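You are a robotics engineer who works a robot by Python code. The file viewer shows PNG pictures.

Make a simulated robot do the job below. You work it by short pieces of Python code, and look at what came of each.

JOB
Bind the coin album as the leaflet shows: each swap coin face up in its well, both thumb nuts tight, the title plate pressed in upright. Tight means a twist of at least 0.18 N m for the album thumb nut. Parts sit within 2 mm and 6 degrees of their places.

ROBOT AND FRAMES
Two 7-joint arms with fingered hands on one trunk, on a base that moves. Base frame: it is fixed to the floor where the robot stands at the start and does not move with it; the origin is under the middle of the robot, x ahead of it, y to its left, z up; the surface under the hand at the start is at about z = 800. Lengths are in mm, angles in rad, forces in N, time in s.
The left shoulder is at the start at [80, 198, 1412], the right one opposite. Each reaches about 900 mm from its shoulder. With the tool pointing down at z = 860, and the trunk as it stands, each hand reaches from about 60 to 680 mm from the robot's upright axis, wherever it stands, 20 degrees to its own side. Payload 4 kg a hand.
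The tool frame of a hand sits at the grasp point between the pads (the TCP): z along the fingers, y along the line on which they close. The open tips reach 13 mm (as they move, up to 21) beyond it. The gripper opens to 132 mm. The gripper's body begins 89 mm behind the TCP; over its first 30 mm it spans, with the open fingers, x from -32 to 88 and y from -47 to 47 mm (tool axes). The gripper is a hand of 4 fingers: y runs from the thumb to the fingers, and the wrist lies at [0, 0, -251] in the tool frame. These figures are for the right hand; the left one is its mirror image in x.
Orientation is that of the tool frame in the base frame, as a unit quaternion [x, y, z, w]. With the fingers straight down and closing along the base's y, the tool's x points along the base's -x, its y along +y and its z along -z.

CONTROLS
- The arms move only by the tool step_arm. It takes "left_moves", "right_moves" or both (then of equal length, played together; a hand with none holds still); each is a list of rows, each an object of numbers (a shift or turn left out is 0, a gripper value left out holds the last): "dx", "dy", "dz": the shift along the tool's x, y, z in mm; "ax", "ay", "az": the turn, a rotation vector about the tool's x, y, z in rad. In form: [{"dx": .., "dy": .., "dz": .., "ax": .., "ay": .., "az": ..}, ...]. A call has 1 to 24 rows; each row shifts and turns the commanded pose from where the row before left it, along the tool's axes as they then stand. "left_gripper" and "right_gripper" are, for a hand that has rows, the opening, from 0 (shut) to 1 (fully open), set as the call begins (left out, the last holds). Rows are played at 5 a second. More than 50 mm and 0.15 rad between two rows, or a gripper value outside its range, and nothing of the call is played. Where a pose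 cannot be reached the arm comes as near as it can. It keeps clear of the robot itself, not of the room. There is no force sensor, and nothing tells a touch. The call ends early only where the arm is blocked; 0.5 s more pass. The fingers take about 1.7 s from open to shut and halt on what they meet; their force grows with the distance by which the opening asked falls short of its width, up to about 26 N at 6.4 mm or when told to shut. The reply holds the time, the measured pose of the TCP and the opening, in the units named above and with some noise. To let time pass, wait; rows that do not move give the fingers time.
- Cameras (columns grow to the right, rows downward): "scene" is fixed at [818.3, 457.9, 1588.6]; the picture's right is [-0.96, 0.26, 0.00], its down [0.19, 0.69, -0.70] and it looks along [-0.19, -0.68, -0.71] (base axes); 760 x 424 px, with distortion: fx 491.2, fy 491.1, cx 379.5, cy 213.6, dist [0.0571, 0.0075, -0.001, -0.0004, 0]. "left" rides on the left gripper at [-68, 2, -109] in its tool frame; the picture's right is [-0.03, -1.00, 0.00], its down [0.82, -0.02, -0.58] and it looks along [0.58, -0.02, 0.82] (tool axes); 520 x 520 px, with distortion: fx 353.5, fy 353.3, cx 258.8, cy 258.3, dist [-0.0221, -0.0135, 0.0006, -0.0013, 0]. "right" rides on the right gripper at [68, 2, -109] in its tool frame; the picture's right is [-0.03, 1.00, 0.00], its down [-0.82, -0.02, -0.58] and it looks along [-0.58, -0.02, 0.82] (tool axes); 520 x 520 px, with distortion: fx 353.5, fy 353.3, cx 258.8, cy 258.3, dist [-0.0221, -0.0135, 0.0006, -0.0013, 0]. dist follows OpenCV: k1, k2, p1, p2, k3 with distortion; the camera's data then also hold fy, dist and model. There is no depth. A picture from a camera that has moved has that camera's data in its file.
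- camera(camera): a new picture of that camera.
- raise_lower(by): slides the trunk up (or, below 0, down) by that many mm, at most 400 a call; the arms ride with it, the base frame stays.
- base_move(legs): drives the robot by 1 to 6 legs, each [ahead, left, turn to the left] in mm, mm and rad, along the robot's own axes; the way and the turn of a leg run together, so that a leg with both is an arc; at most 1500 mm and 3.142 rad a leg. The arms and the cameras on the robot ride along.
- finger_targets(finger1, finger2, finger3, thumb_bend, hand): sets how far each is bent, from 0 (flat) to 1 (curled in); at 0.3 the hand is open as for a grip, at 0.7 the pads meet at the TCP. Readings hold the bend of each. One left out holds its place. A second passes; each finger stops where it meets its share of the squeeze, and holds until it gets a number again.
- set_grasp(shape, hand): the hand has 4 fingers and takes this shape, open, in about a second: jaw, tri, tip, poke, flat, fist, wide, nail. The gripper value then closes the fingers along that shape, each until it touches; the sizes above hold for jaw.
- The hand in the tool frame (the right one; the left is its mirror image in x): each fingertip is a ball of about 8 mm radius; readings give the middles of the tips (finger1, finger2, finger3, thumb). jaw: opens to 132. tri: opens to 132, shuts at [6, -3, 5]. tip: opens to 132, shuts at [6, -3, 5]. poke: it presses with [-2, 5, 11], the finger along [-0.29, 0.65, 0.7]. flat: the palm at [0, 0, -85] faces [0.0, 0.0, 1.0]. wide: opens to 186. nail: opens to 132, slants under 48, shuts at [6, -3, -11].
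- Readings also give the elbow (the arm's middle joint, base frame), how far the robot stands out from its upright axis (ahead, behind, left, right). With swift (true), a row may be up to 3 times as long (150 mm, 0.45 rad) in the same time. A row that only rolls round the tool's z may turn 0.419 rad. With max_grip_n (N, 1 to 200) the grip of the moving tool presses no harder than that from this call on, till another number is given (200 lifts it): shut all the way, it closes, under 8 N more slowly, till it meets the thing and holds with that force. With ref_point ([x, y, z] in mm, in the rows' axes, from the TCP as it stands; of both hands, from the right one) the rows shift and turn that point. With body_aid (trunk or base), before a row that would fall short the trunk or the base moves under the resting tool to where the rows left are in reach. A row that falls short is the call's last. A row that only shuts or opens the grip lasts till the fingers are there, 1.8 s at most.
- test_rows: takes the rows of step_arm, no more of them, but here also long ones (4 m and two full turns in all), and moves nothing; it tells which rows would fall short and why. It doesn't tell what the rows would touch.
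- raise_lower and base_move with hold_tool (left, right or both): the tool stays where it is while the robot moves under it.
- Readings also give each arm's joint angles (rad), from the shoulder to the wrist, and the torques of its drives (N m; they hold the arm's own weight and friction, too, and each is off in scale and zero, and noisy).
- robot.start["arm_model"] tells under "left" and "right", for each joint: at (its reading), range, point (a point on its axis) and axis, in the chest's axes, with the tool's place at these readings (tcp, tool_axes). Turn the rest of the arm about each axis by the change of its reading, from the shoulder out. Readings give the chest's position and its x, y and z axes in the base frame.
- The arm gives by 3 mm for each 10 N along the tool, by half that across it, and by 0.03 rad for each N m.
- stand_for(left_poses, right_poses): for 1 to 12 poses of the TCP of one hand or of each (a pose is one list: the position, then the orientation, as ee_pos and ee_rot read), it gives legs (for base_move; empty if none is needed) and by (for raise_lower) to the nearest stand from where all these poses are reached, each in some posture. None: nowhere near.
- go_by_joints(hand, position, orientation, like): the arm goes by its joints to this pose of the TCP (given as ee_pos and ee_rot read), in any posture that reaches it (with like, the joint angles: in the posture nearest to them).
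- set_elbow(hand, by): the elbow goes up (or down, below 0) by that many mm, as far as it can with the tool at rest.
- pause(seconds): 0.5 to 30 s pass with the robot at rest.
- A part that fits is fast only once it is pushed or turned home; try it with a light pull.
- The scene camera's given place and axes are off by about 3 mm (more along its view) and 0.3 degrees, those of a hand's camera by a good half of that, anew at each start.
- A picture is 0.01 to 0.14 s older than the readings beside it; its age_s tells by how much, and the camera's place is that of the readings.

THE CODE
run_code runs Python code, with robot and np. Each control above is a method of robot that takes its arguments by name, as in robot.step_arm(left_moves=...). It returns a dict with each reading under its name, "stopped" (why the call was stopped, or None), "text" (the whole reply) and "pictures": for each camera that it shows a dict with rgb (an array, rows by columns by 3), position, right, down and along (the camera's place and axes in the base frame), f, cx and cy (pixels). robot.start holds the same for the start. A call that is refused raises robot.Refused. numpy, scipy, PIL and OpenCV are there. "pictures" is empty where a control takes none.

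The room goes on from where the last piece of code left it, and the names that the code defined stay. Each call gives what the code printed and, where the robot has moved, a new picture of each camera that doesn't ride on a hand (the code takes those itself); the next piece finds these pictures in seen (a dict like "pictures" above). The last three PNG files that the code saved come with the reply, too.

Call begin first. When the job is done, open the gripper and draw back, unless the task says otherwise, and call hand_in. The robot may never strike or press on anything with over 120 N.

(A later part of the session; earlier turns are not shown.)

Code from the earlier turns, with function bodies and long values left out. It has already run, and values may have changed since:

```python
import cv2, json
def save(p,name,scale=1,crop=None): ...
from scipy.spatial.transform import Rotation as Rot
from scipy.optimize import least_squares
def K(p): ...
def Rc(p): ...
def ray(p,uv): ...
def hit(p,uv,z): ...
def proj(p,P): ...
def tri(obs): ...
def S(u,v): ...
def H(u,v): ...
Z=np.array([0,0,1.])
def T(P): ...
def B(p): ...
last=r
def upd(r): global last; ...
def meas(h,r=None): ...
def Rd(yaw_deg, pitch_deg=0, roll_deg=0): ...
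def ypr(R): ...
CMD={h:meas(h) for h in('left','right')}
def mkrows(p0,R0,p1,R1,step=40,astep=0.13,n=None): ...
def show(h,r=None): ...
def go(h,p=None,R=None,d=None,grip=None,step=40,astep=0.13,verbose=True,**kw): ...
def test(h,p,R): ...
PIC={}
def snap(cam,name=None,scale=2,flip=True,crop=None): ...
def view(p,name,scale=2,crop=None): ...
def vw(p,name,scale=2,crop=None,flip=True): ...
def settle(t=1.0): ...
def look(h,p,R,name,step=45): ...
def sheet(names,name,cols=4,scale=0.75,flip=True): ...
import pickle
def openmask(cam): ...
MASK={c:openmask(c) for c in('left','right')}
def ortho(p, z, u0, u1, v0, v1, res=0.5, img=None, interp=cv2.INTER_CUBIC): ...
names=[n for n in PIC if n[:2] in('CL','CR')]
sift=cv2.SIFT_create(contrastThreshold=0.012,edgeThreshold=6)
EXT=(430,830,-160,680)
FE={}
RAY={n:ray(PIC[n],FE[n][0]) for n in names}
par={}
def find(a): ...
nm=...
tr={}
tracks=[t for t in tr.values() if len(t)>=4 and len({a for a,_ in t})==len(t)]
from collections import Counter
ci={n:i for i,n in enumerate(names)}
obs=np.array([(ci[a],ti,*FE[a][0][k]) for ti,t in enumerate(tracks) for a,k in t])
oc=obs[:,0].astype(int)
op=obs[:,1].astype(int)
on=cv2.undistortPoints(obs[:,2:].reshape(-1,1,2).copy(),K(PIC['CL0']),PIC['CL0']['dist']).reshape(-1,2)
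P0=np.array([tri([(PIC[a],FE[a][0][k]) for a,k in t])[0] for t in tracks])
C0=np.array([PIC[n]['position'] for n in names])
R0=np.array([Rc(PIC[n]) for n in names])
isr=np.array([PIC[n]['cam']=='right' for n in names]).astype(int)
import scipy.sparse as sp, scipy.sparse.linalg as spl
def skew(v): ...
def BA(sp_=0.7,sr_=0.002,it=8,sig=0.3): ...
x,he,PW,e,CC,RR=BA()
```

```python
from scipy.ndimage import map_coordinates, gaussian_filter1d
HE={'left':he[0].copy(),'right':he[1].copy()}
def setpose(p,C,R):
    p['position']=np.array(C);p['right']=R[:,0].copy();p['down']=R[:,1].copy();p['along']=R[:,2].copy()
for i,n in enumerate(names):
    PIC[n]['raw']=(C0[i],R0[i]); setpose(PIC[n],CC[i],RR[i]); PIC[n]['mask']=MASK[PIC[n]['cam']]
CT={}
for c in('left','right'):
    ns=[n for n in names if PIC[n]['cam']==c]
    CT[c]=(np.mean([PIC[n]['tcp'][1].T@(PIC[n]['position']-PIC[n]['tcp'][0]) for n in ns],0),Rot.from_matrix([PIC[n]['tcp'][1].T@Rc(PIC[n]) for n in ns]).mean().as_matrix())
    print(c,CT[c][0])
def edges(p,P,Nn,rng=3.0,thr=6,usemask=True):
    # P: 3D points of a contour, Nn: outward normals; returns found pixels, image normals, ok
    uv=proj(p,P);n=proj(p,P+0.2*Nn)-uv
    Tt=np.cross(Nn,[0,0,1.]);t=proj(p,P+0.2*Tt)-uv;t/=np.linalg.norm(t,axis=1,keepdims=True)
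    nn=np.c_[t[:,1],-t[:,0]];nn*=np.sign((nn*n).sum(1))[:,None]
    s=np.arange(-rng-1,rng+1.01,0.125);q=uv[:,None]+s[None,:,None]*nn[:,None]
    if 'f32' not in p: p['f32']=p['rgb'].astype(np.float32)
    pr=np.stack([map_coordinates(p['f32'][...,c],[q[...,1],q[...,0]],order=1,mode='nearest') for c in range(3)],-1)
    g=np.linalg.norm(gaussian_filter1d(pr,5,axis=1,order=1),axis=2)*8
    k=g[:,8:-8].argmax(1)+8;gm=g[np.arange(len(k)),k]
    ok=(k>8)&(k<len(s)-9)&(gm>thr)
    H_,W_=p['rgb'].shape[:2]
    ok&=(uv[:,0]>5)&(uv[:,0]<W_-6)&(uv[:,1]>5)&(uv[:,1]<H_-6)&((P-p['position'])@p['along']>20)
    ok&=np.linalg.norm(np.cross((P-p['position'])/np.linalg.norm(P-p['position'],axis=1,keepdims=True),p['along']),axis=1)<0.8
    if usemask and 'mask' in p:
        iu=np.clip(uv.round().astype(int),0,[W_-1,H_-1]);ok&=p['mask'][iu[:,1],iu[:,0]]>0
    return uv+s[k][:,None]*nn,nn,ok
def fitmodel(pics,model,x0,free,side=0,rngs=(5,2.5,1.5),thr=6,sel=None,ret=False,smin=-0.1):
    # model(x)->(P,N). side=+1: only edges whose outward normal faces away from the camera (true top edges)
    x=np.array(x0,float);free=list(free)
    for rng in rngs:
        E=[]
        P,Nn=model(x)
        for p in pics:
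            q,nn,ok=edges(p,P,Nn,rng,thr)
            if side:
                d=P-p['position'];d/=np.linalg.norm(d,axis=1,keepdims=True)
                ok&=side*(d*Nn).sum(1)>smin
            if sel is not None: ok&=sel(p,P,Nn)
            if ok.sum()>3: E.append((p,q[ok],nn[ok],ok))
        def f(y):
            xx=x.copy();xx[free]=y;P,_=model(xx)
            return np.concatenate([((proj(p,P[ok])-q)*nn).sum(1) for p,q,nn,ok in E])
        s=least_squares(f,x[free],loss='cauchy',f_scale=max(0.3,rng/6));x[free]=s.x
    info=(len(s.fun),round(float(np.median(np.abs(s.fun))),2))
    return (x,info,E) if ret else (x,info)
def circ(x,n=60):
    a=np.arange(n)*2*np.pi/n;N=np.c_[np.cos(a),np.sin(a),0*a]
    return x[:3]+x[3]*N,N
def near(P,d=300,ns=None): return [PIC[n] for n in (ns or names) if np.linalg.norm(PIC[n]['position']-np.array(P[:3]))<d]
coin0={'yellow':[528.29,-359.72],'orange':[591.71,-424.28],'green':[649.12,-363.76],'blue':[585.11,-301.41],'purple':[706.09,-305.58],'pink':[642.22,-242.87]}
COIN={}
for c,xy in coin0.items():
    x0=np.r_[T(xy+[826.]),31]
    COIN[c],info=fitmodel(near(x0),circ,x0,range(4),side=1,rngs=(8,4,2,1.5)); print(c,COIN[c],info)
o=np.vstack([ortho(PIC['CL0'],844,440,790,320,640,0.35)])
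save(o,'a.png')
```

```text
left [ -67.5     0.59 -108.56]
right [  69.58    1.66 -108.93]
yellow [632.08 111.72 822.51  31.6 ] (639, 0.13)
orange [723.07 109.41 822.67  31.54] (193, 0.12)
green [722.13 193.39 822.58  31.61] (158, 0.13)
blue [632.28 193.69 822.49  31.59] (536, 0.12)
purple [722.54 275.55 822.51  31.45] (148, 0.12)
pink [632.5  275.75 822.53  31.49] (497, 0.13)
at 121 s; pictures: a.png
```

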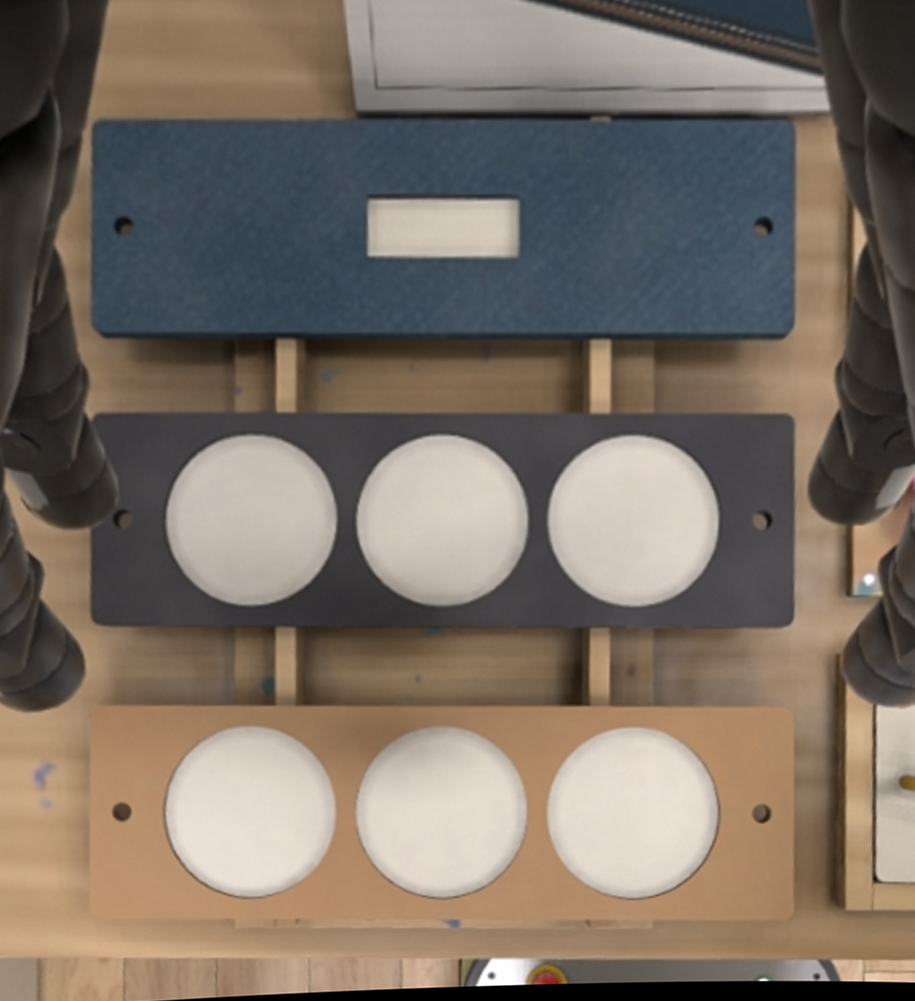

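```python
def rot2(a): return np.array([[np.cos(a),-np.sin(a),0],[np.sin(a),np.cos(a),0],[0,0,1]])
def rect(x,n=30,m=5):
    # x: u,v,z,yaw(deg),half length (v),half width (u)
    hl,hw=x[4],x[5];s=np.linspace(-1,1,n);s2=np.linspace(-1,1,12)
    P=np.r_[np.c_[0*s+hw,s*(hl-m)],np.c_[0*s-hw,s*(hl-m)],np.c_[s2*(hw-m),0*s2+hl],np.c_[s2*(hw-m),0*s2-hl]]
    N=np.r_[np.tile([1,0],(n,1)),np.tile([-1,0],(n,1)),np.tile([0,1],(12,1)),np.tile([0,-1],(12,1))]
    R=rot2(np.radians(x[3]))
    return np.c_[P,np.zeros(len(P))]@R.T+x[:3],np.c_[N,np.zeros(len(P))]@R.T
def o2p(p,px,z0,z,u1=790,v1=640,res=.35): return hit(p,proj(p,[u1-px[1]*res,v1-px[0]*res,z0]),z)
p=PIC['CL0']
WELL={}
for nme,px in [('tanL',(250,812)),('tanM',(441,812)),('tanR',(633,812)),('blkL',(251,520)),('blkM',(442,520)),('blkR',(633,520))]:
    c=o2p(p,px,844,823);x0=np.r_[c,33]
    WELL[nme],info=fitmodel(near(x0,330),circ,x0,range(4),side=-1,rngs=(10,5,2,1.5),smin=-0.3); print(nme,WELL[nme],info)
```

```text
tanL [502.98 558.21 824.16  32.01] (154, 0.24)
tanM [503.01 486.18 824.5   32.03] (267, 0.24)
tanR [502.87 414.09 824.74  31.99] (423, 0.25)
blkL [613.21 558.07 824.74  32.24] (199, 0.13)
blkM [613.07 485.88 824.74  32.23] (296, 0.13)
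blkR [612.83 413.82 825.17  32.17] (457, 0.13)
at 121 s; pictures: none, as the robot has not moved
```

```python
PAGE={}
for nme,c in [('tan',[503,486.1,824.6]),('blk',[613,486,824.8]),('cov',[723,486,825])]:
    PAGE[nme],info=fitmodel(near(c,380),rect,np.r_[c,0,133,40],range(6),side=1,rngs=(6,3,2,1.5),thr=4); print(nme,PAGE[nme],info)
    for s in(1,-1):
        x0=np.r_[c[0],c[1]+s*121,PAGE[nme][2],3.5]
        xh,info=fitmodel(near(x0,260),lambda x:circ(x,24),x0,[0,1,3],side=-1,rngs=(4,2,1.5),smin=-0.2); print('  hole',xh,info)
rec,info=fitmodel(near([723,486,825],380),lambda x:rect(x,20,2),np.r_[723,486,PAGE['cov'][2],0,28.5,11],[0,1,3,4,5],side=-1,rngs=(4,2,1.5),smin=-0.15); print('recess',rec,info)
base,info=fitmodel(near([503,190,810],330),rect,np.r_[503,190,810,0,133,40],range(6),side=1,rngs=(10,5,2,1.5),thr=4); print('base',base,info)
def cropat(p,P,half=30,scale=6,flip=True):
    uv=proj(p,P);M=np.array([[1/scale,0,uv[0]-half],[0,1/scale,uv[1]-half]])
    a=cv2.warpAffine(p['rgb'],M,(int(2*half*scale),)*2,flags=cv2.INTER_CUBIC|cv2.WARP_INVERSE_MAP)
    return a[::-1,::-1] if flip and p['cam']!='scene' else a
rows=[np.hstack([cropat(PIC[n],[503,311,820]) for n in('CL3','CL7','CL9','CR5','CL14')]),np.hstack([cropat(PIC[n],[503,69,820]) for n in('CL11','CR0','CR8','CR11','CR12')]),np.hstack([cropat(PIC[n],[652,35,820],45,4) for n in('CR1','CR2','CR8','CR9','CR12')]),np.hstack([cropat(PIC[n],[722,30,825],60,3) for n in('CR1','CR2','CR9','CR10','CR11')])]
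save(np.vstack(rows),'a.png')
```

```text
tan [502.92 486.06 825.54  -0.08 132.14  40.08] (453, 0.13)
  hole [502.83 606.16 825.54   3.4 ] (19, 0.02)
  hole [502.74 366.08 825.54   3.53] (64, 0.12)
blk [613.07 485.86 825.49  -0.13 132.2   40.1 ] (577, 0.12)
  hole [613.48 606.3  825.49   3.5 ] (32, 0.13)
  hole [612.92 365.92 825.49   3.39] (57, 0.12)
code16:28: RuntimeWarning: invalid value encountered in cast
  iu=np.clip(uv.round().astype(int),0,[W_-1,H_-1]);ok&=p['mask'][iu[:,1],iu[:,0]]>0
cov [759.26 485.63 825.52   0.33 132.15   5.01] (205, 0.21)
Traceback (most recent call last):
  File "code18", line 7, in <module>
    xh,info=fitmodel(near(x0,260),lambda x:circ(x,24),x0,[0,1,3],side=-1,rngs=(4,2,1.5),smin=-0.2); print('  hole',xh,info)
            ~~~~~~~~^^^^^^^^^^^^^^^^^^^^^^^^^^^^^^^^^^^^^^^^^^^^^^^^^^^^^^^^^^^^^^^^^^^^^^^^^^^^^^
  File "code16", line 46, in fitmodel
    s=least_squares(f,x[free],loss='cauchy',f_scale=max(0.3,rng/6));x[free]=s.x
  File "code16", line 45, in f
    return np.concatenate([((proj(p,P[ok])-q)*nn).sum(1) for p,q,nn,ok in E])
           ~~~~~~~~~~~~~~^^^^^^^^^^^^^^^^^^^^^^^^^^^^^^^^^^^^^^^^^^^^^^^^^^^^
ValueError: need at least one array to concatenate
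at 121 s; pictures: none, as the robot has not moved
```

```python
c=[724,486,825.5]
PAGE['cov'],info=fitmodel(near(c,380),rect,np.r_[c,0,132.15,40.1],range(5),side=1,rngs=(6,3,2,1.5),thr=4); print(PAGE['cov'],info)
rec,info=fitmodel(near(c,380),lambda x:rect(x,20,2),np.r_[724,486,PAGE['cov'][2],0,28.5,11],[0,1,3,4,5],side=-1,rngs=(4,2,1.5),smin=-0.15); print('recess',rec,info)
base,info=fitmodel(near([503,190,810],330),rect,np.r_[503,190,810,0,132.15,40.1],range(4),side=1,rngs=(10,5,2,1.5),thr=4); print('base',base,info)
def cropat(p,P,half=30,scale=6,flip=True):
    uv=proj(p,P);M=np.array([[1/scale,0,uv[0]-half],[0,1/scale,uv[1]-half]])
    a=cv2.warpAffine(p['rgb'],M,(int(2*half*scale),)*2,flags=cv2.INTER_CUBIC|cv2.WARP_INVERSE_MAP)
    return a[::-1,::-1] if flip and p['cam']!='scene' else a
rows=[np.hstack([cropat(PIC[n],[503,311,830]) for n in('CL3','CL7','CL9','CR5','CL14')]),np.hstack([cropat(PIC[n],[503,69,830]) for n in('CL11','CR0','CR8','CR11','CR12')]),np.hstack([cropat(PIC[n],[632,35,820],60,3) for n in('CR1','CR2','CR8','CR9','CR12')]),np.hstack([cropat(PIC[n],[732,30,825],60,3) for n in('CR1','CR2','CR9','CR10','CR11')])]
save(np.vstack(rows),'a.png')
```

```text
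[724.21 485.69 825.31   0.15 132.4   40.1 ] (242, 0.23)
recess [741.49 485.58 825.31  -0.1   28.37  29.52] (251, 0.12)
base [500.68 193.67 802.73  -0.1  132.15  40.1 ] (326, 0.15)
at 121 s; pictures: a.png
```

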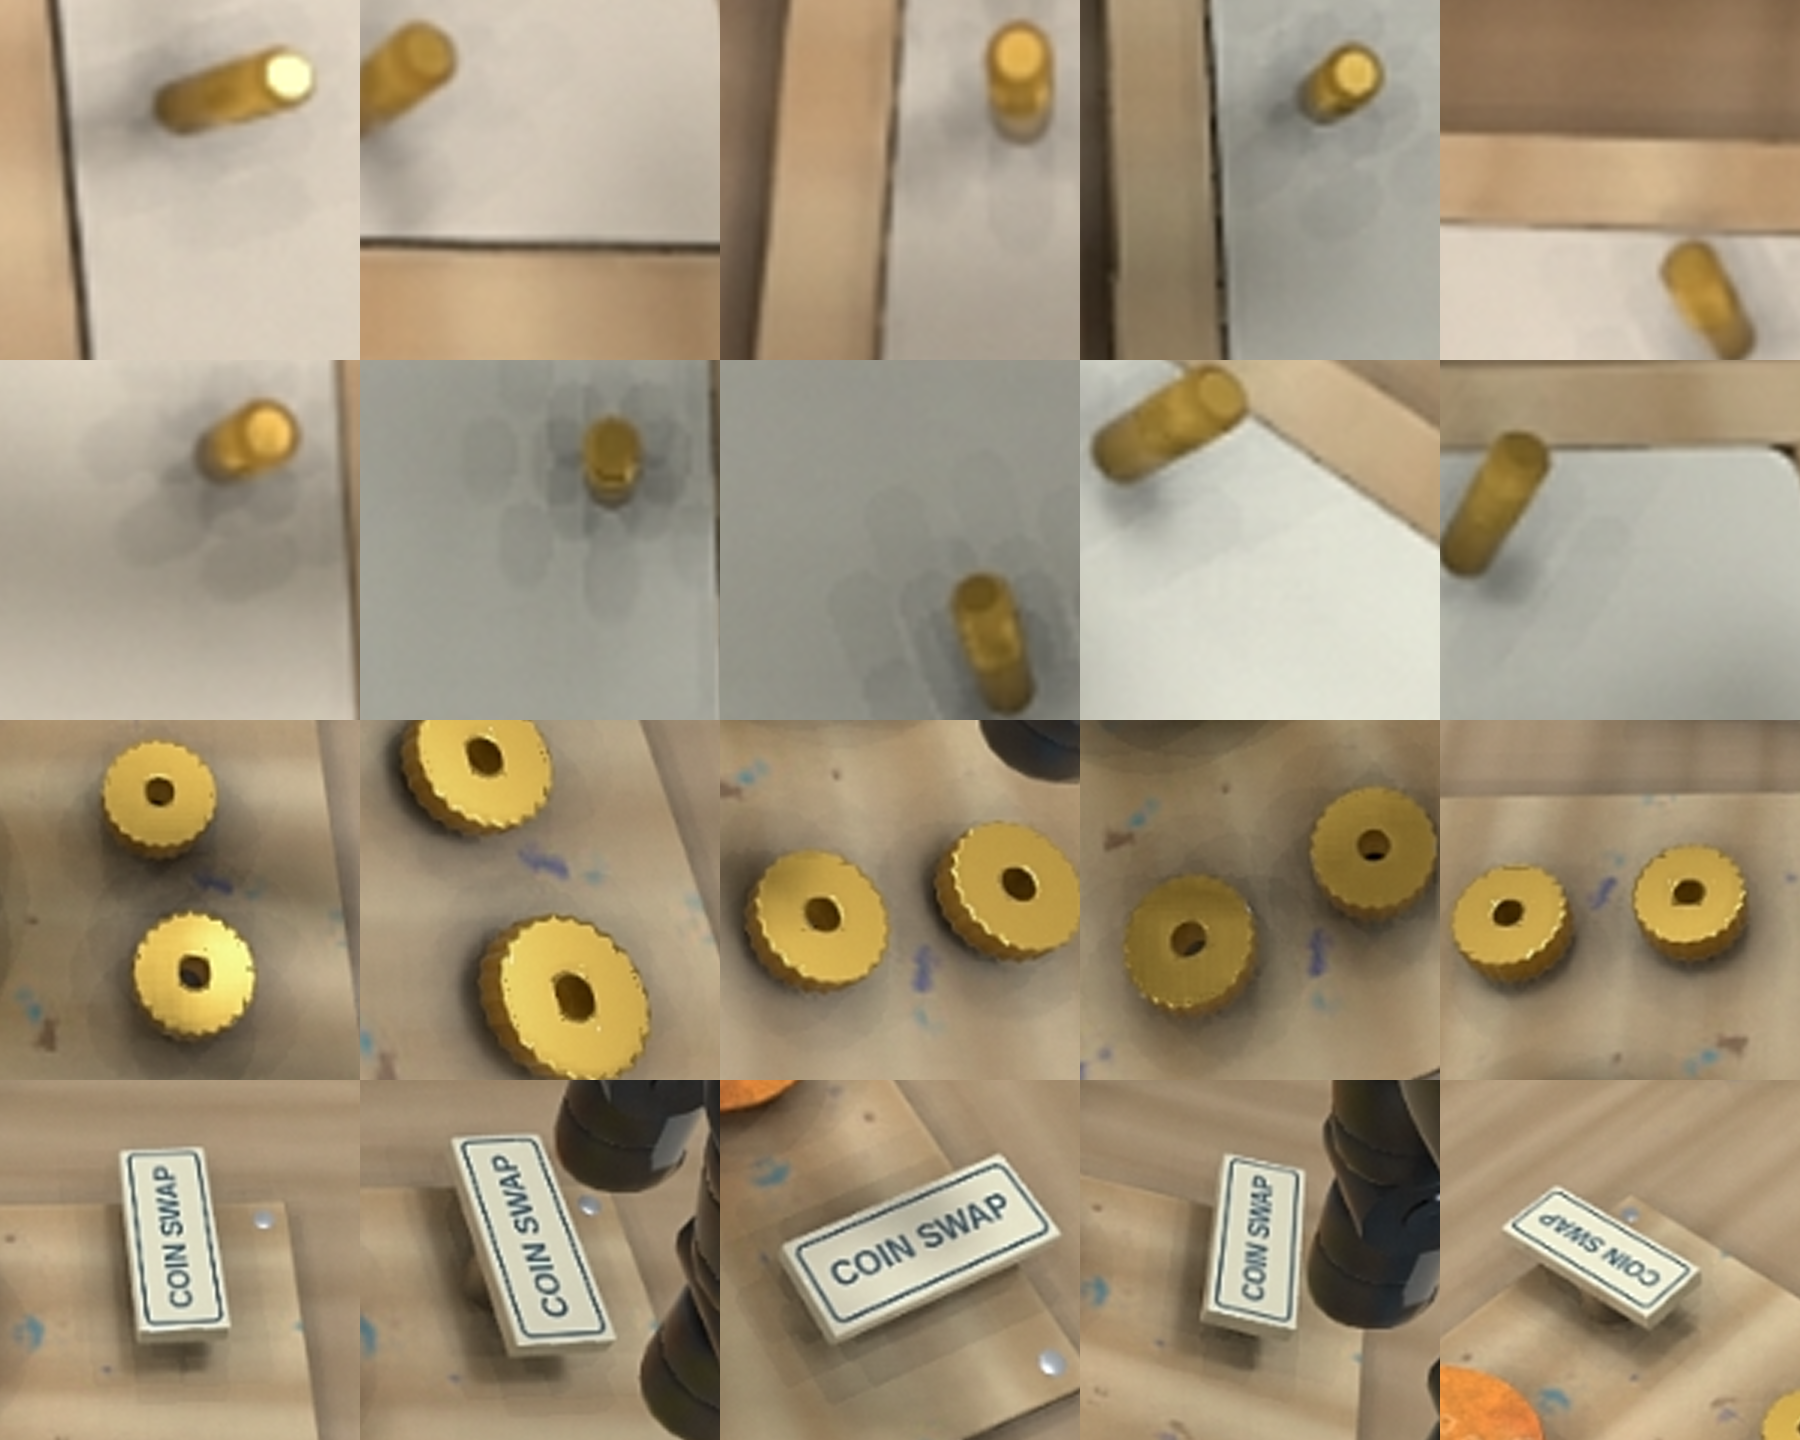

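```python
def uncrop(p,P,XY,half=30,scale=6):
    n=2*half*scale-1; return proj(p,P)-half+(n-np.array(XY,float))/scale
PL,e1=tri([(PIC[n],uncrop(PIC[n],[503,311,830],xy)) for n,xy in zip(('CL3','CL7','CL9','CR5','CL14'),[(290,76),(62,52),(298,53),(276,72),(248,262)])])
PR,e2=tri([(PIC[n],uncrop(PIC[n],[503,69,830],xy)) for n,xy in zip(('CL11','CR0','CR8','CR11','CR12'),[(268,72),(252,83),(260,236),(140,34),(84,93)])])
print(PL,np.array(e1),PR,np.array(e2))
c=(PL+PR)/2
for z in (818,821,824):
    base,info=fitmodel(near(c,330),rect,np.r_[c[:2],z,0,132.15,40.1],range(6),side=1,rngs=(4,2,1.5),thr=4); print('base',base,info)
NUT=[]
for xys in ([(160,71),(125,37),(298,163),(293,124),(67,192)],[(194,253),(214,277),(102,194),(108,218),(248,171)]):
    P,e=tri([(PIC[n],uncrop(PIC[n],[632,35,820],xy,60,3)) for n,xy in zip(('CR1','CR2','CR8','CR9','CR12'),xys)])
    xn,info=fitmodel(near(P,260),circ,np.r_[P,12],range(4),side=1,rngs=(3,2,1.5)); 
    xh,info2=fitmodel(near(P,260),lambda x:circ(x,24),np.r_[P,3.3],range(4),rngs=(2,1.5)); print(P,np.array(e),xn,info,xh,info2);NUT.append(xn)
cs=[tri([(PIC[n],uncrop(PIC[n],[732,30,825],xy,60,3)) for n,xy in zip(('CR1','CR2','CR9','CR10','CR11'),xys)])[0] for xys in ([(120,70),(92,58),(281,75),(145,74),(63,147)],[(229,248),(254,258),(117,253),(217,249),(261,192)])]
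print(cs)
x0=np.r_[(cs[0]+cs[1])/2,90,28,11]
TITLE,info=fitmodel(near(x0,280),lambda x:rect(x,20,2),x0,range(6),side=1,rngs=(3,2,1.5),smin=-0.05); print(TITLE,info)
print(np.histogram(PW[:,2],bins=np.arange(795,846,1))[0])
```

```text
[512.72 300.99 834.02] [0.55 0.83 0.25 0.04 0.36] [512.05  61.15 833.88] [0.08 0.03 0.09 0.16 0.16]
base [512.31 181.05 808.03  -0.14 131.68  39.92] (936, 0.12)
base [512.36 181.5  814.08  -0.11 131.84  39.43] (559, 0.38)
base [511.65 182.44 826.36  -0.14 132.03  39.27] (471, 0.36)
[656.8   37.41 819.32] [0.27 0.39 0.2  0.26 0.19] [656.63  37.42 818.76  12.41] (215, 0.25) [656.89  37.4  818.99   3.34] (144, 0.12)
[616.73  32.96 819.06] [0.35 0.3  0.12 0.3  0.31] [616.56  33.02 818.94  12.3 ] (288, 0.27) [616.74  32.93 818.92   3.42] (190, 0.13)
[array([765.37,  42.93, 826.77]), array([710.93,  19.77, 826.33])]
[703.15  31.55 825.27  89.68  61.52  10.57] (71, 0.25)
[  0   0   2   2   5   1   5   6  10  64  60  16   9   7  18   4   8   3   4   2   5   2   5   8   3  11  16 618  15   2  27  10   8   1   0   0   0
   0   0   0   0   0   0   0   0   0   0   0   0   0]
at 121 s; pictures: none, as the robot has not moved
```

```python
print(test('right',[560,230,890],Rd(270,-30))[:200])
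print(test('left',[503,486,880],Rd(-90))[:200])
go('right',[560,200,930],Rd(270,0))
go('right',[560,230,890],Rd(270,-30))
go('left',[503,486,930],Rd(-90))
go('left',[503,486,880],grip=0.62)
settle()
print(last['left_gripper_width'],last['left_fingertips'],last['left_bend'])
vw(snap('right','S0',0),'a.png',2.5)
vw(snap('left','S1',0),'b.png',2)
```

```text
right hand would fall short: row 5 (row 5: joint 5 at its end (1 is at the shoulder); short by 17.0 mm and 0.262 rad; another posture of the arm reaches the last pose; with body_aid the robot looks fo
every row is in reach
left fingertips at the last pose, as now bent (base frame): [[658.0, 63.0, 875.0], [633.0, 37.0, 875.0], [740.0, -66.0, 875.0], [765.0, -40.0, 875.0]]
right pos [559.8  201.29 929.4 ] ypr [-89.84   0.32  -0.13] err [-0.2   1.29 -0.6 ] [-0.32  0.13  0.16] w 131.7 stopped None
right pos [559.94 225.76 895.4 ] ypr [-90.11 -25.33   0.05] err [-0.06 -4.24  5.4 ] [-4.67 -0.04 -0.14] w 131.7 stopped None
STOPPED stopped in row 10 (left hand): the arm was blocked (arm near the robot's body); the commanded pose is now the measured one
clock: 129.3
left_ee_pos: [741.3, 26.0, 946.7]
left_ee_rot: [-0.623, 0.782, 0.001, 0.003]
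left_gripper_width: 131.6
left_shape: jaw
left_bend: [0.3, 0.3, 0.3, 0.3]
left_fingertips: [[-17.9, 73.9, 5.1], [17.8, 73.9, 5.8], [17.8, -74.0, 4.9], [-17.9, -74.5, 4.8]]
left_joint angles: [0.248, -0.717, 1.339, 1.265, 2.211, 2.417, -0.623]
left_joint torques: [-0.24, 4.21, 11.77, 6.91, -0.11, 0.01, -0.15]
left_elbow: [480.7, 174.2, 1140.7]
right_ee_pos: [559.5, -226.7, 895.3]
right_ee_rot: [-0.38, 0.899, 0.086, 0.2]
right_gripper_width: 131.7
right_shape: jaw
right_bend: [0.3, 0.3, 0.3, 0.3]
right_fing
left pos [515.16 533.68 946.7 ] ypr [-58.91  -0.34   0.12] err [0. 0. 0.] [0. 0. 0.] w 131.6 stopped stopped in row 10 (left hand): the arm was blocked (arm near the robot's body); the commanded pose is now the measured one
Traceback (most recent call last):
  File "code21", line 6, in <module>
    go('left',[503,486,930],Rd(-90))
    ~~^^^^^^^^^^^^^^^^^^^^^^^^^^^^^^
  File "code5", line 42, in go
    print('STOPPED',r['stopped']); print(r['text'][:600]); CMD[h]=meas(h); show(h); raise RuntimeError('stopped')
                                                                                    ^^^^^^^^^^^^^^^^^^^^^^^^^^^^^
RuntimeError: stopped
at 129 s; pictures: scene
```

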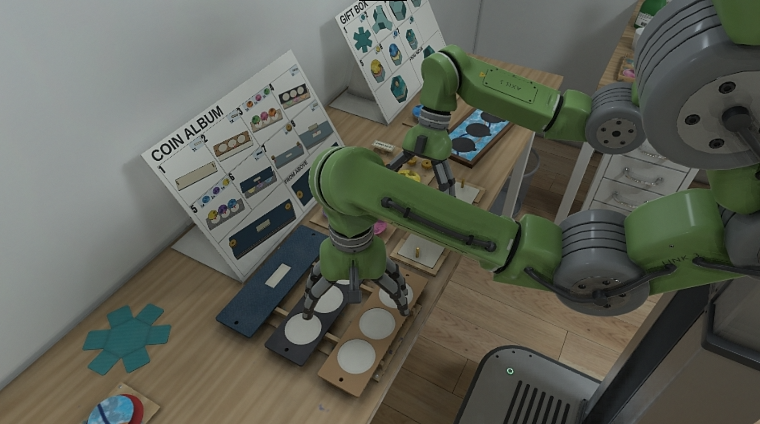

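```python
go('right',[560,230,890],Rd(270,-20))
r=upd(robot.set_elbow(hand='left',by=-40)); print(r['stopped'],r['left_joint angles'],r['left_elbow'])
r=upd(robot.set_elbow(hand='right',by=-30)); print(r['stopped'],r['right_joint angles'],r['right_elbow'])
settle()
show('left');show('right'); print(last['chest position'])
```

```text
right pos [560.3  225.97 895.9 ] ypr [-90.02 -15.1    0.29] err [ 0.3  -4.03  5.9 ] [-4.9  -0.28 -0.1 ] w 131.7 stopped None
None [0.248, -0.654, 1.248, 1.363, 2.103, 2.56, -0.733] [478.8, 172.2, 1116.6]
None [-0.286, -0.349, 0.923, 1.271, 2.632, 2.187, -0.429] [245.0, -126.5, 1093.4]
left pos [514.94 533.61 947.  ] ypr [-58.75  -0.39  -0.13] err [-0.21 -0.07  0.3 ] [-0.08  0.24  0.16] w 131.6 stopped None
right pos [557.84 227.07 895.2 ] ypr [-89.98 -15.26   0.24] err [-2.16 -2.93  5.2 ] [-4.74 -0.23 -0.05] w 131.7 stopped None
[270.4, 98.2, 1371.4]
at 133 s; pictures: scene
```

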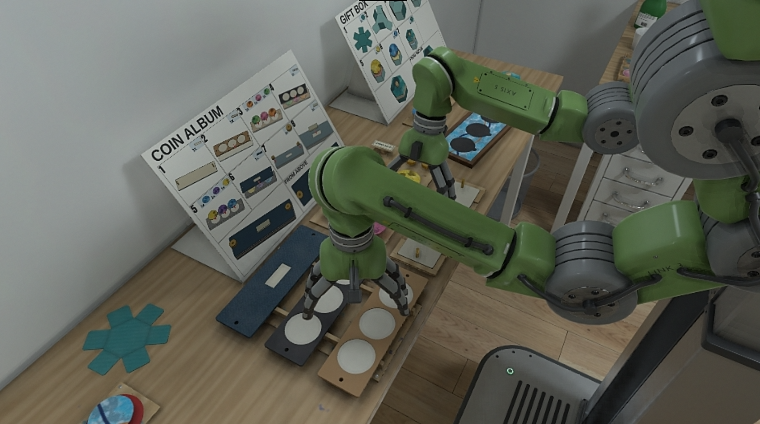

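```python
def resync(*hs):
    settle(1.0)
    for h in hs or CMD: CMD[h]=meas(h)
def go(h,p=None,R=None,d=None,grip=None,step=40,astep=0.13,verbose=True,check=True,**kw):
    p0,R0=CMD[h]
    p1=p0.copy() if p is None else np.array(p,float)
    if d is not None: p1=p1+np.array(d,float)
    R1=R0 if R is None else R
    rows=mkrows(p0,R0,p1,R1,step,astep)
    if check and (np.linalg.norm(p1-p0)>15 or Rot.from_matrix(R0.T@R1).magnitude()>0.05):
        t=test(h,p1,R1)
        if 'every row' not in t: raise RuntimeError(t[:400])
    for i in range(0,len(rows),24):
        a={h+'_moves':rows[i:i+24]}
        if grip is not None: a[h+'_gripper']=float(grip)
        r=upd(robot.step_arm(**a,**kw))
        extra=[l for l in r['text'].split('\n') if not l.startswith(('clock','left_','right_','trunk travel','robot x','stands out','chest '))]
        if extra and not r['stopped']: print('NOTE',extra)
        if r['stopped']:
            print('STOPPED',r['stopped']); CMD[h]=meas(h); show(h); raise RuntimeError('stopped')
    CMD[h]=(p1,R1)
    if verbose: show(h)
    return r
def stand(u,v,z=None):
    x,y,hd=last['robot x, y, heading'];d=B([u,v,0])[:2]-[x,y]
    a=d@[np.cos(hd),np.sin(hd)];l=d@[-np.sin(hd),np.cos(hd)]
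    if z is not None and z>last['chest position'][2]+3: print(upd(robot.raise_lower(by=float(z-last['chest position'][2])))['stopped'])
    if np.hypot(a,l)>5: print(upd(robot.base_move(legs=[[float(a),float(l),0]]))['stopped'])
    if z is not None and z<last['chest position'][2]-3: print(upd(robot.raise_lower(by=float(z-last['chest position'][2])))['stopped'])
    settle(1.0);resync()
    print('stand',T(np.r_[last['robot x, y, heading'][:2],0]),last['chest position'][2]); show('left');show('right')
stand(70,260,1400)
go('right',[560,230,890],Rd(270,-20))
go('left',[503,486,930],Rd(-90))
go('left',[503,486,880],grip=0.62)
settle()
print(last['left_gripper_width'],last['left_fingertips'],last['left_bend'],last['left_joint angles'])
vw(snap('right','S0',0),'a.png',2.5)
vw(snap('left','S1',0),'b.png',2)
```

```text
None
None
stand [ 72.17 262.11   0.  ] 1397.1
left pos [461.66 536.1  976.  ] ypr [-58.75  -0.32  -0.04] err [0. 0. 0.] [0. 0. 0.] w 131.6 stopped None
right pos [505.09 231.31 924.4 ] ypr [-90.17 -15.24  -0.05] err [0. 0. 0.] [0. 0. 0.] w 131.7 stopped None
NOTE ["right joints allow a turn about the tool's z of: [3.491, -2.443]"]
right pos [561.01 230.41 890.1 ] ypr [-89.81 -20.08   0.18] err [1.01 0.41 0.1 ] [ 0.08 -0.17  0.13] w 131.7 stopped None
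NOTE ["left joints allow a turn about the tool's z of: [2.269, -4.363]"]
left pos [502.31 486.52 931.8 ] ypr [-89.99  -0.03  -0.36] err [-0.69  0.52  1.8 ] [0.03 0.36 0.01] w 131.6 stopped None
NOTE ["left joints allow a turn about the tool's z of: [2.269, -4.014]"]
left pos [501.97 487.02 880.2 ] ypr [-89.84   0.02  -0.26] err [-1.03  1.02  0.2 ] [-0.02  0.26  0.16] w 93.9 stopped None
80.5 [[-17.6, 48.8, 4.7], [18.4, 49.3, 4.3], [17.9, -49.0, 5.1], [-17.7, -48.2, 5.0]] [0.45, 0.45, 0.45, 0.46] [0.087, -0.429, 0.941, 1.232, 2.381, 2.175, -0.84]
at 142 s; pictures: scene, a.png, b.png
```

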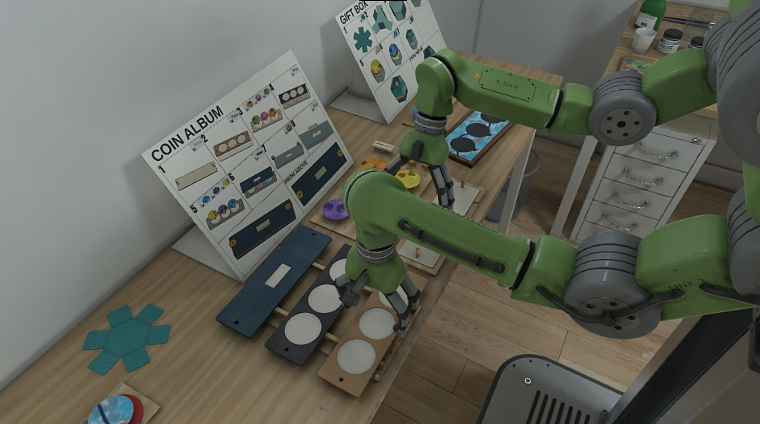

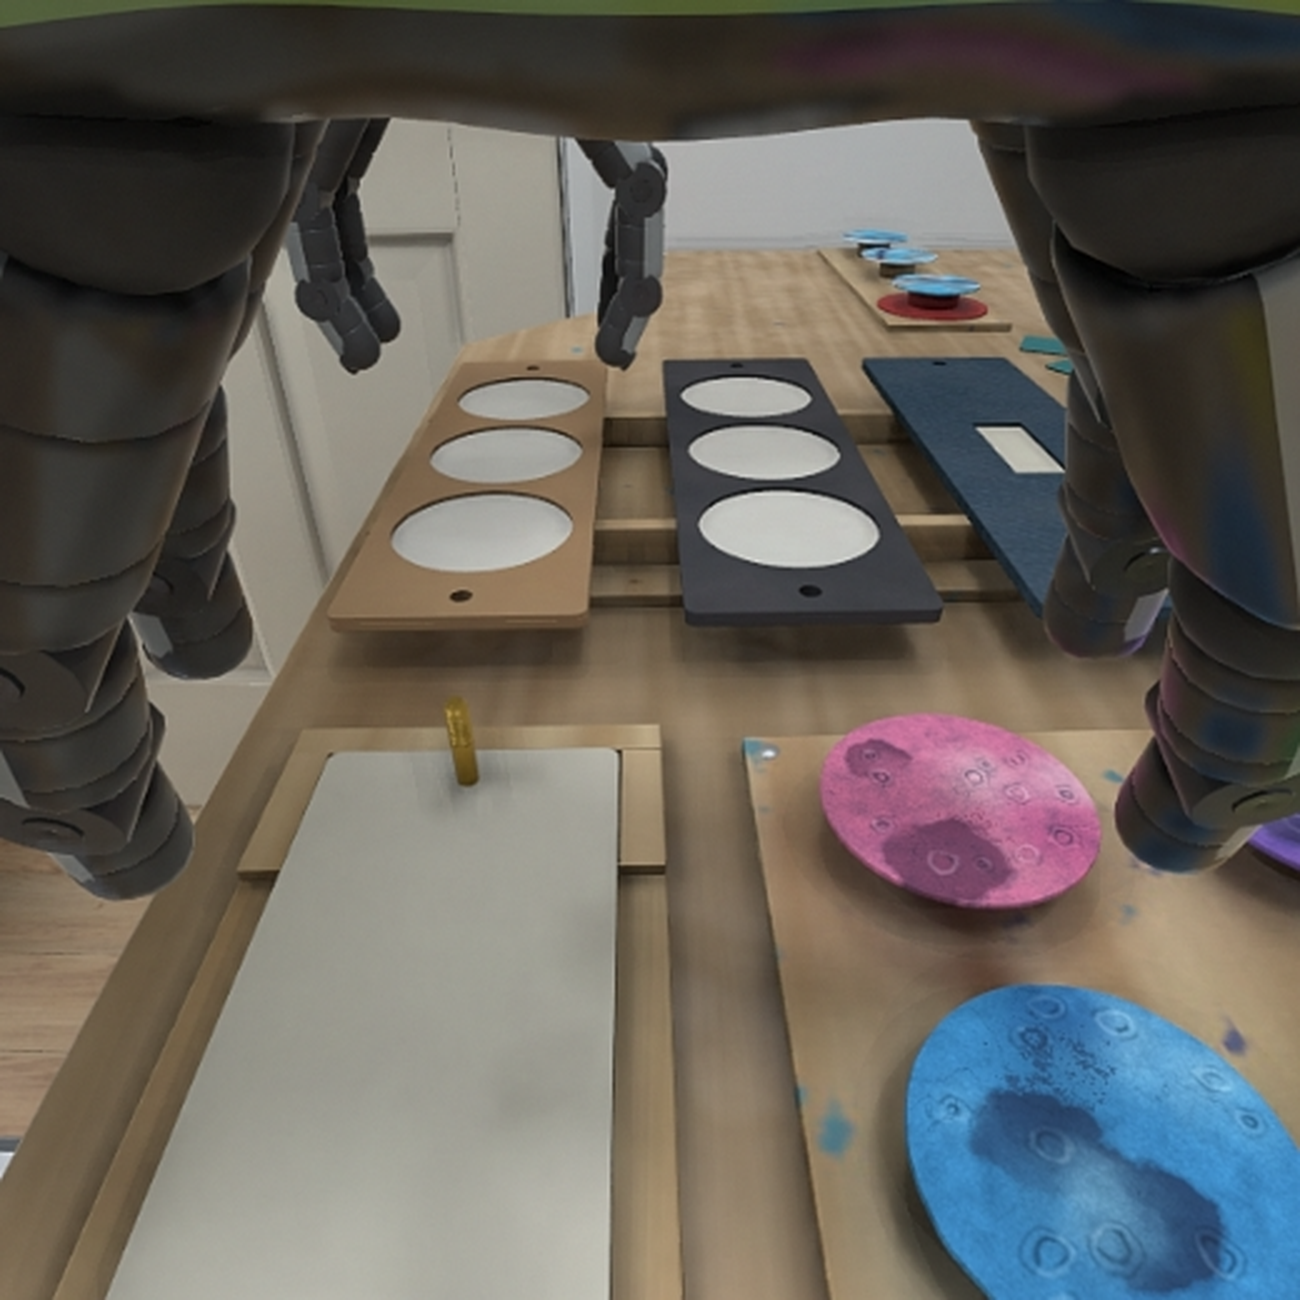

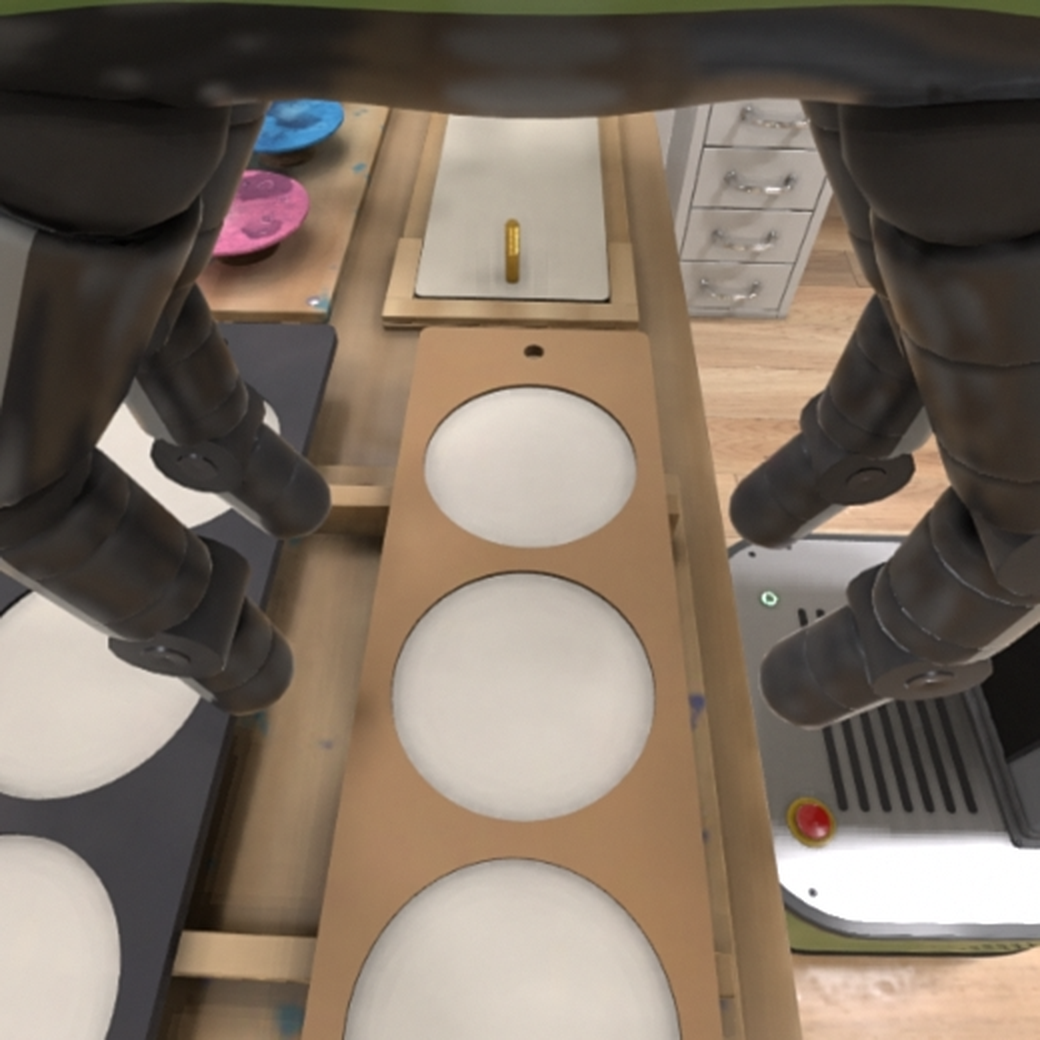

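```python
def calib(p):
    # apply hand-eye calibration; average the picture's place with the one from the TCP reading
    if 'raw' in p or p['cam']=='scene': return p
    C,R=p['position'].copy(),Rc(p);p['raw']=(C,R);h=HE[p['cam']]
    C1=C+R@h[:3];R1=R@Rot.from_rotvec(h[3:]).as_matrix()
    tp,tR=p['tcp'];C2=tp+tR@CT[p['cam']][0]
    if np.linalg.norm(C2-C1)<4: C1=(C1+C2)/2
    setpose(p,C1,R1);return p
for n in('S0','S1'): calib(PIC[n])
p=PIC['S0']
def vprofile(p,P,z0,z1,w=np.array([1.,0,0]),half=10):
    zs=np.arange(z1,z0,-0.05);ws=np.linspace(-half,half,400)
    Q=np.array(P,float)[None,None]*[1,1,0]+zs[:,None,None]*Z+ws[None,:,None]*w
    uv=proj(p,Q.reshape(-1,3)).reshape(len(zs),len(ws),2).astype(np.float32)
    a=cv2.remap(p['rgb'],uv[...,0],uv[...,1],cv2.INTER_CUBIC)
    for z in range(int(z0)+1,int(z1)+1):
        r=int((z1-z)/0.05);cv2.line(a,(0,r),(12,r),(255,0,0),1);cv2.putText(a,str(z),(14,r+4),0,0.4,(255,0,0),1)
    return a
a=np.hstack([vprofile(p,[503,353.9,0],812,830),vprofile(p,[613,353.7,0],812,830),vprofile(p,[632.5-31.5*.5,275.75-31.5*.866,0],812,830,np.array([.866,-.5,0]),5),vprofile(PIC['CR11'],[738.1-28,31.3,0],812,830,np.array([0,1.,0]),15)])
save(a,'a.png')
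o=np.vstack([ortho(PIC[n],808,450,610,20,340,0.25) for n in('CR4','CR0')])
save(o,'b.png')
```

```text
at 142 s; pictures: a.png, b.png
```

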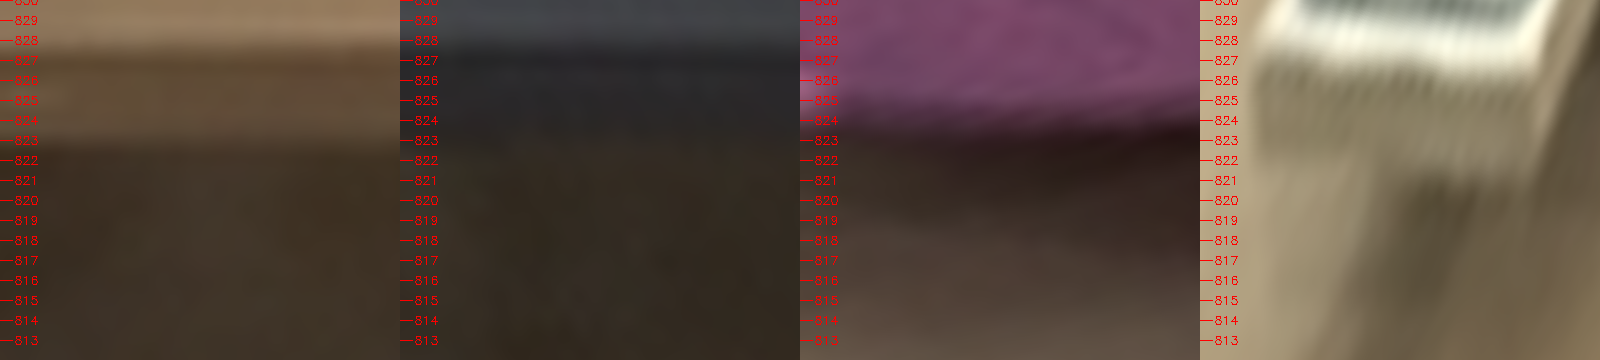

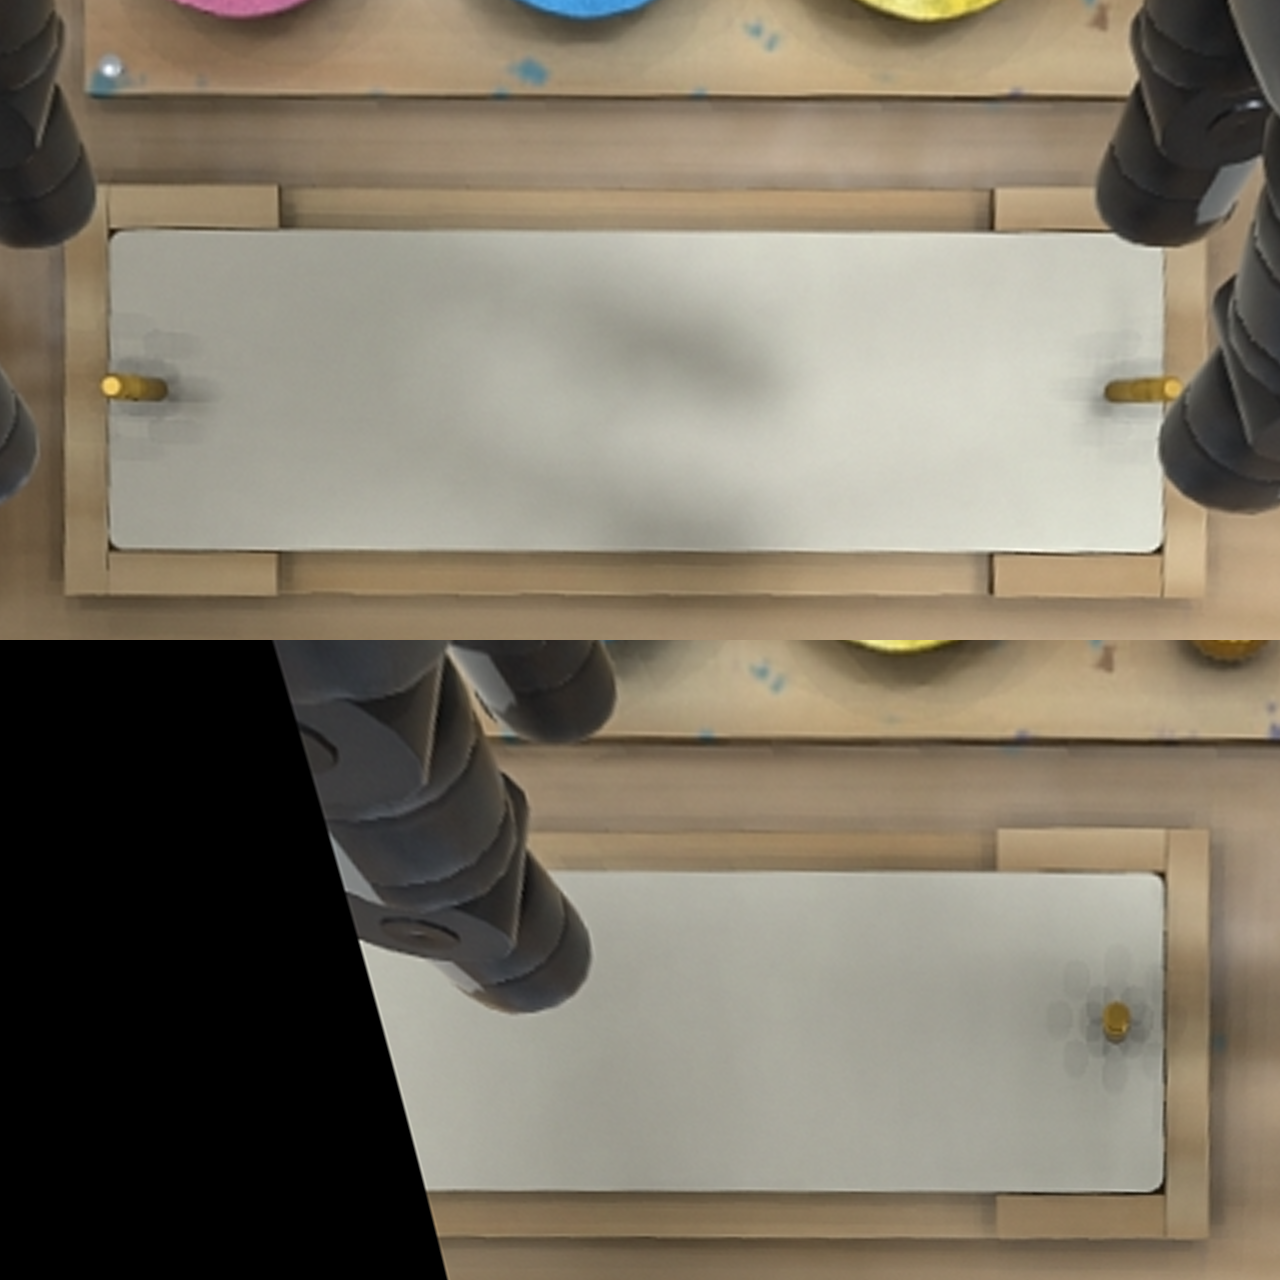

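```python
MAPD=np.array([FE[a][1][k] for t in tracks for a,k in t]);MAPI=op.copy()
perr=np.array([np.median(e_) for e_ in np.split(BA(it=4)[3],np.cumsum([len(t) for t in tracks])[:-1])])
VALID=perr<0.45
# drop points on parts that reflect or are no true 3D points
VALID&=~((np.abs(PW[:,0]-512)<45)&(np.abs(PW[:,1]-181)<135))
print(VALID.sum())
def feats(p):
    c=hit(p,[259,259],815);ext=(max(430,c[0]-220),min(830,c[0]+220),max(-160,c[1]-260),min(680,c[1]+260))
    o=ortho(p,820,*ext);m=ortho(p,820,*ext,img=p.get('mask',np.full((520,520),255,np.uint8)),interp=cv2.INTER_NEAREST)
    m=cv2.erode(m,np.ones((9,9),np.uint8));g=cv2.cvtColor(o,cv2.COLOR_RGB2GRAY)
    d={}
    for k in sift.detect(g,m):
        if 2.5<k.size<22: k.angle=0; d[(round(k.pt[0],1),round(k.pt[1],1))]=k
    if not d: return np.zeros((0,2)),np.zeros((0,128))
    kp,des=sift.compute(g,list(d.values()))
    pt=np.array([k.pt for k in kp]);P=np.c_[ext[1]-pt[:,1]*.5,ext[3]-pt[:,0]*.5,np.full(len(pt),820.)]
    return proj(p,P),np.sqrt(des/des.sum(1,keepdims=True))
def matchmap(p,gate=10):
    uv,des=feats(p)
    if len(uv)==0: return np.zeros((0,3)),uv
    pp=proj(p,PW);okp=VALID&((PW-p['position'])@p['along']>30)
    D=np.sqrt(np.maximum(0,2-2*des@MAPD.T));G=np.linalg.norm(uv[:,None]-pp[None],axis=2)
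    D[(G[:,MAPI]>gate)|~okp[MAPI][None]]=2
    j=D.argmin(1);ok=D.min(1)<0.36
    return PW[MAPI[j[ok]]],uv[ok]
# edge landmarks: name -> (P,N,side)
JIG,info=fitmodel(near([512,181,808],330),rect,np.r_[512.35,181.06,808,-0.14,142.3,50.5],range(6),side=1,rngs=(3,2,1.5),thr=3,sel=lambda p,P,N:np.abs(P[:,1]-181)>92); print('jig',JIG,info)
TRAY,info=fitmodel(near([670,160,805],380),rect,np.r_[677,160,804.5,-0.14,158,90],range(6),side=1,rngs=(10,5,2,1.5),thr=3); print('tray',TRAY,info)
o=ortho(PIC['CR10'],804.5,560,800,-30,340,0.3);o2=ortho(PIC['CL10'],804.5,560,800,-30,340,0.3)
for P in rect(TRAY)[0]:
    for oo in(o,o2): cv2.circle(oo,(int((340-P[1])/.3),int((800-P[0])/.3)),2,(255,0,0),-1)
save(np.vstack([o,o2]),'a.png')
```

```text
826
jig [512.31 181.15 806.65  -0.14 143.36  51.47] (427, 0.13)
tray [677.   158.15 804.76  -0.09 162.01  89.54] (636, 0.13)
at 142 s; pictures: a.png
```

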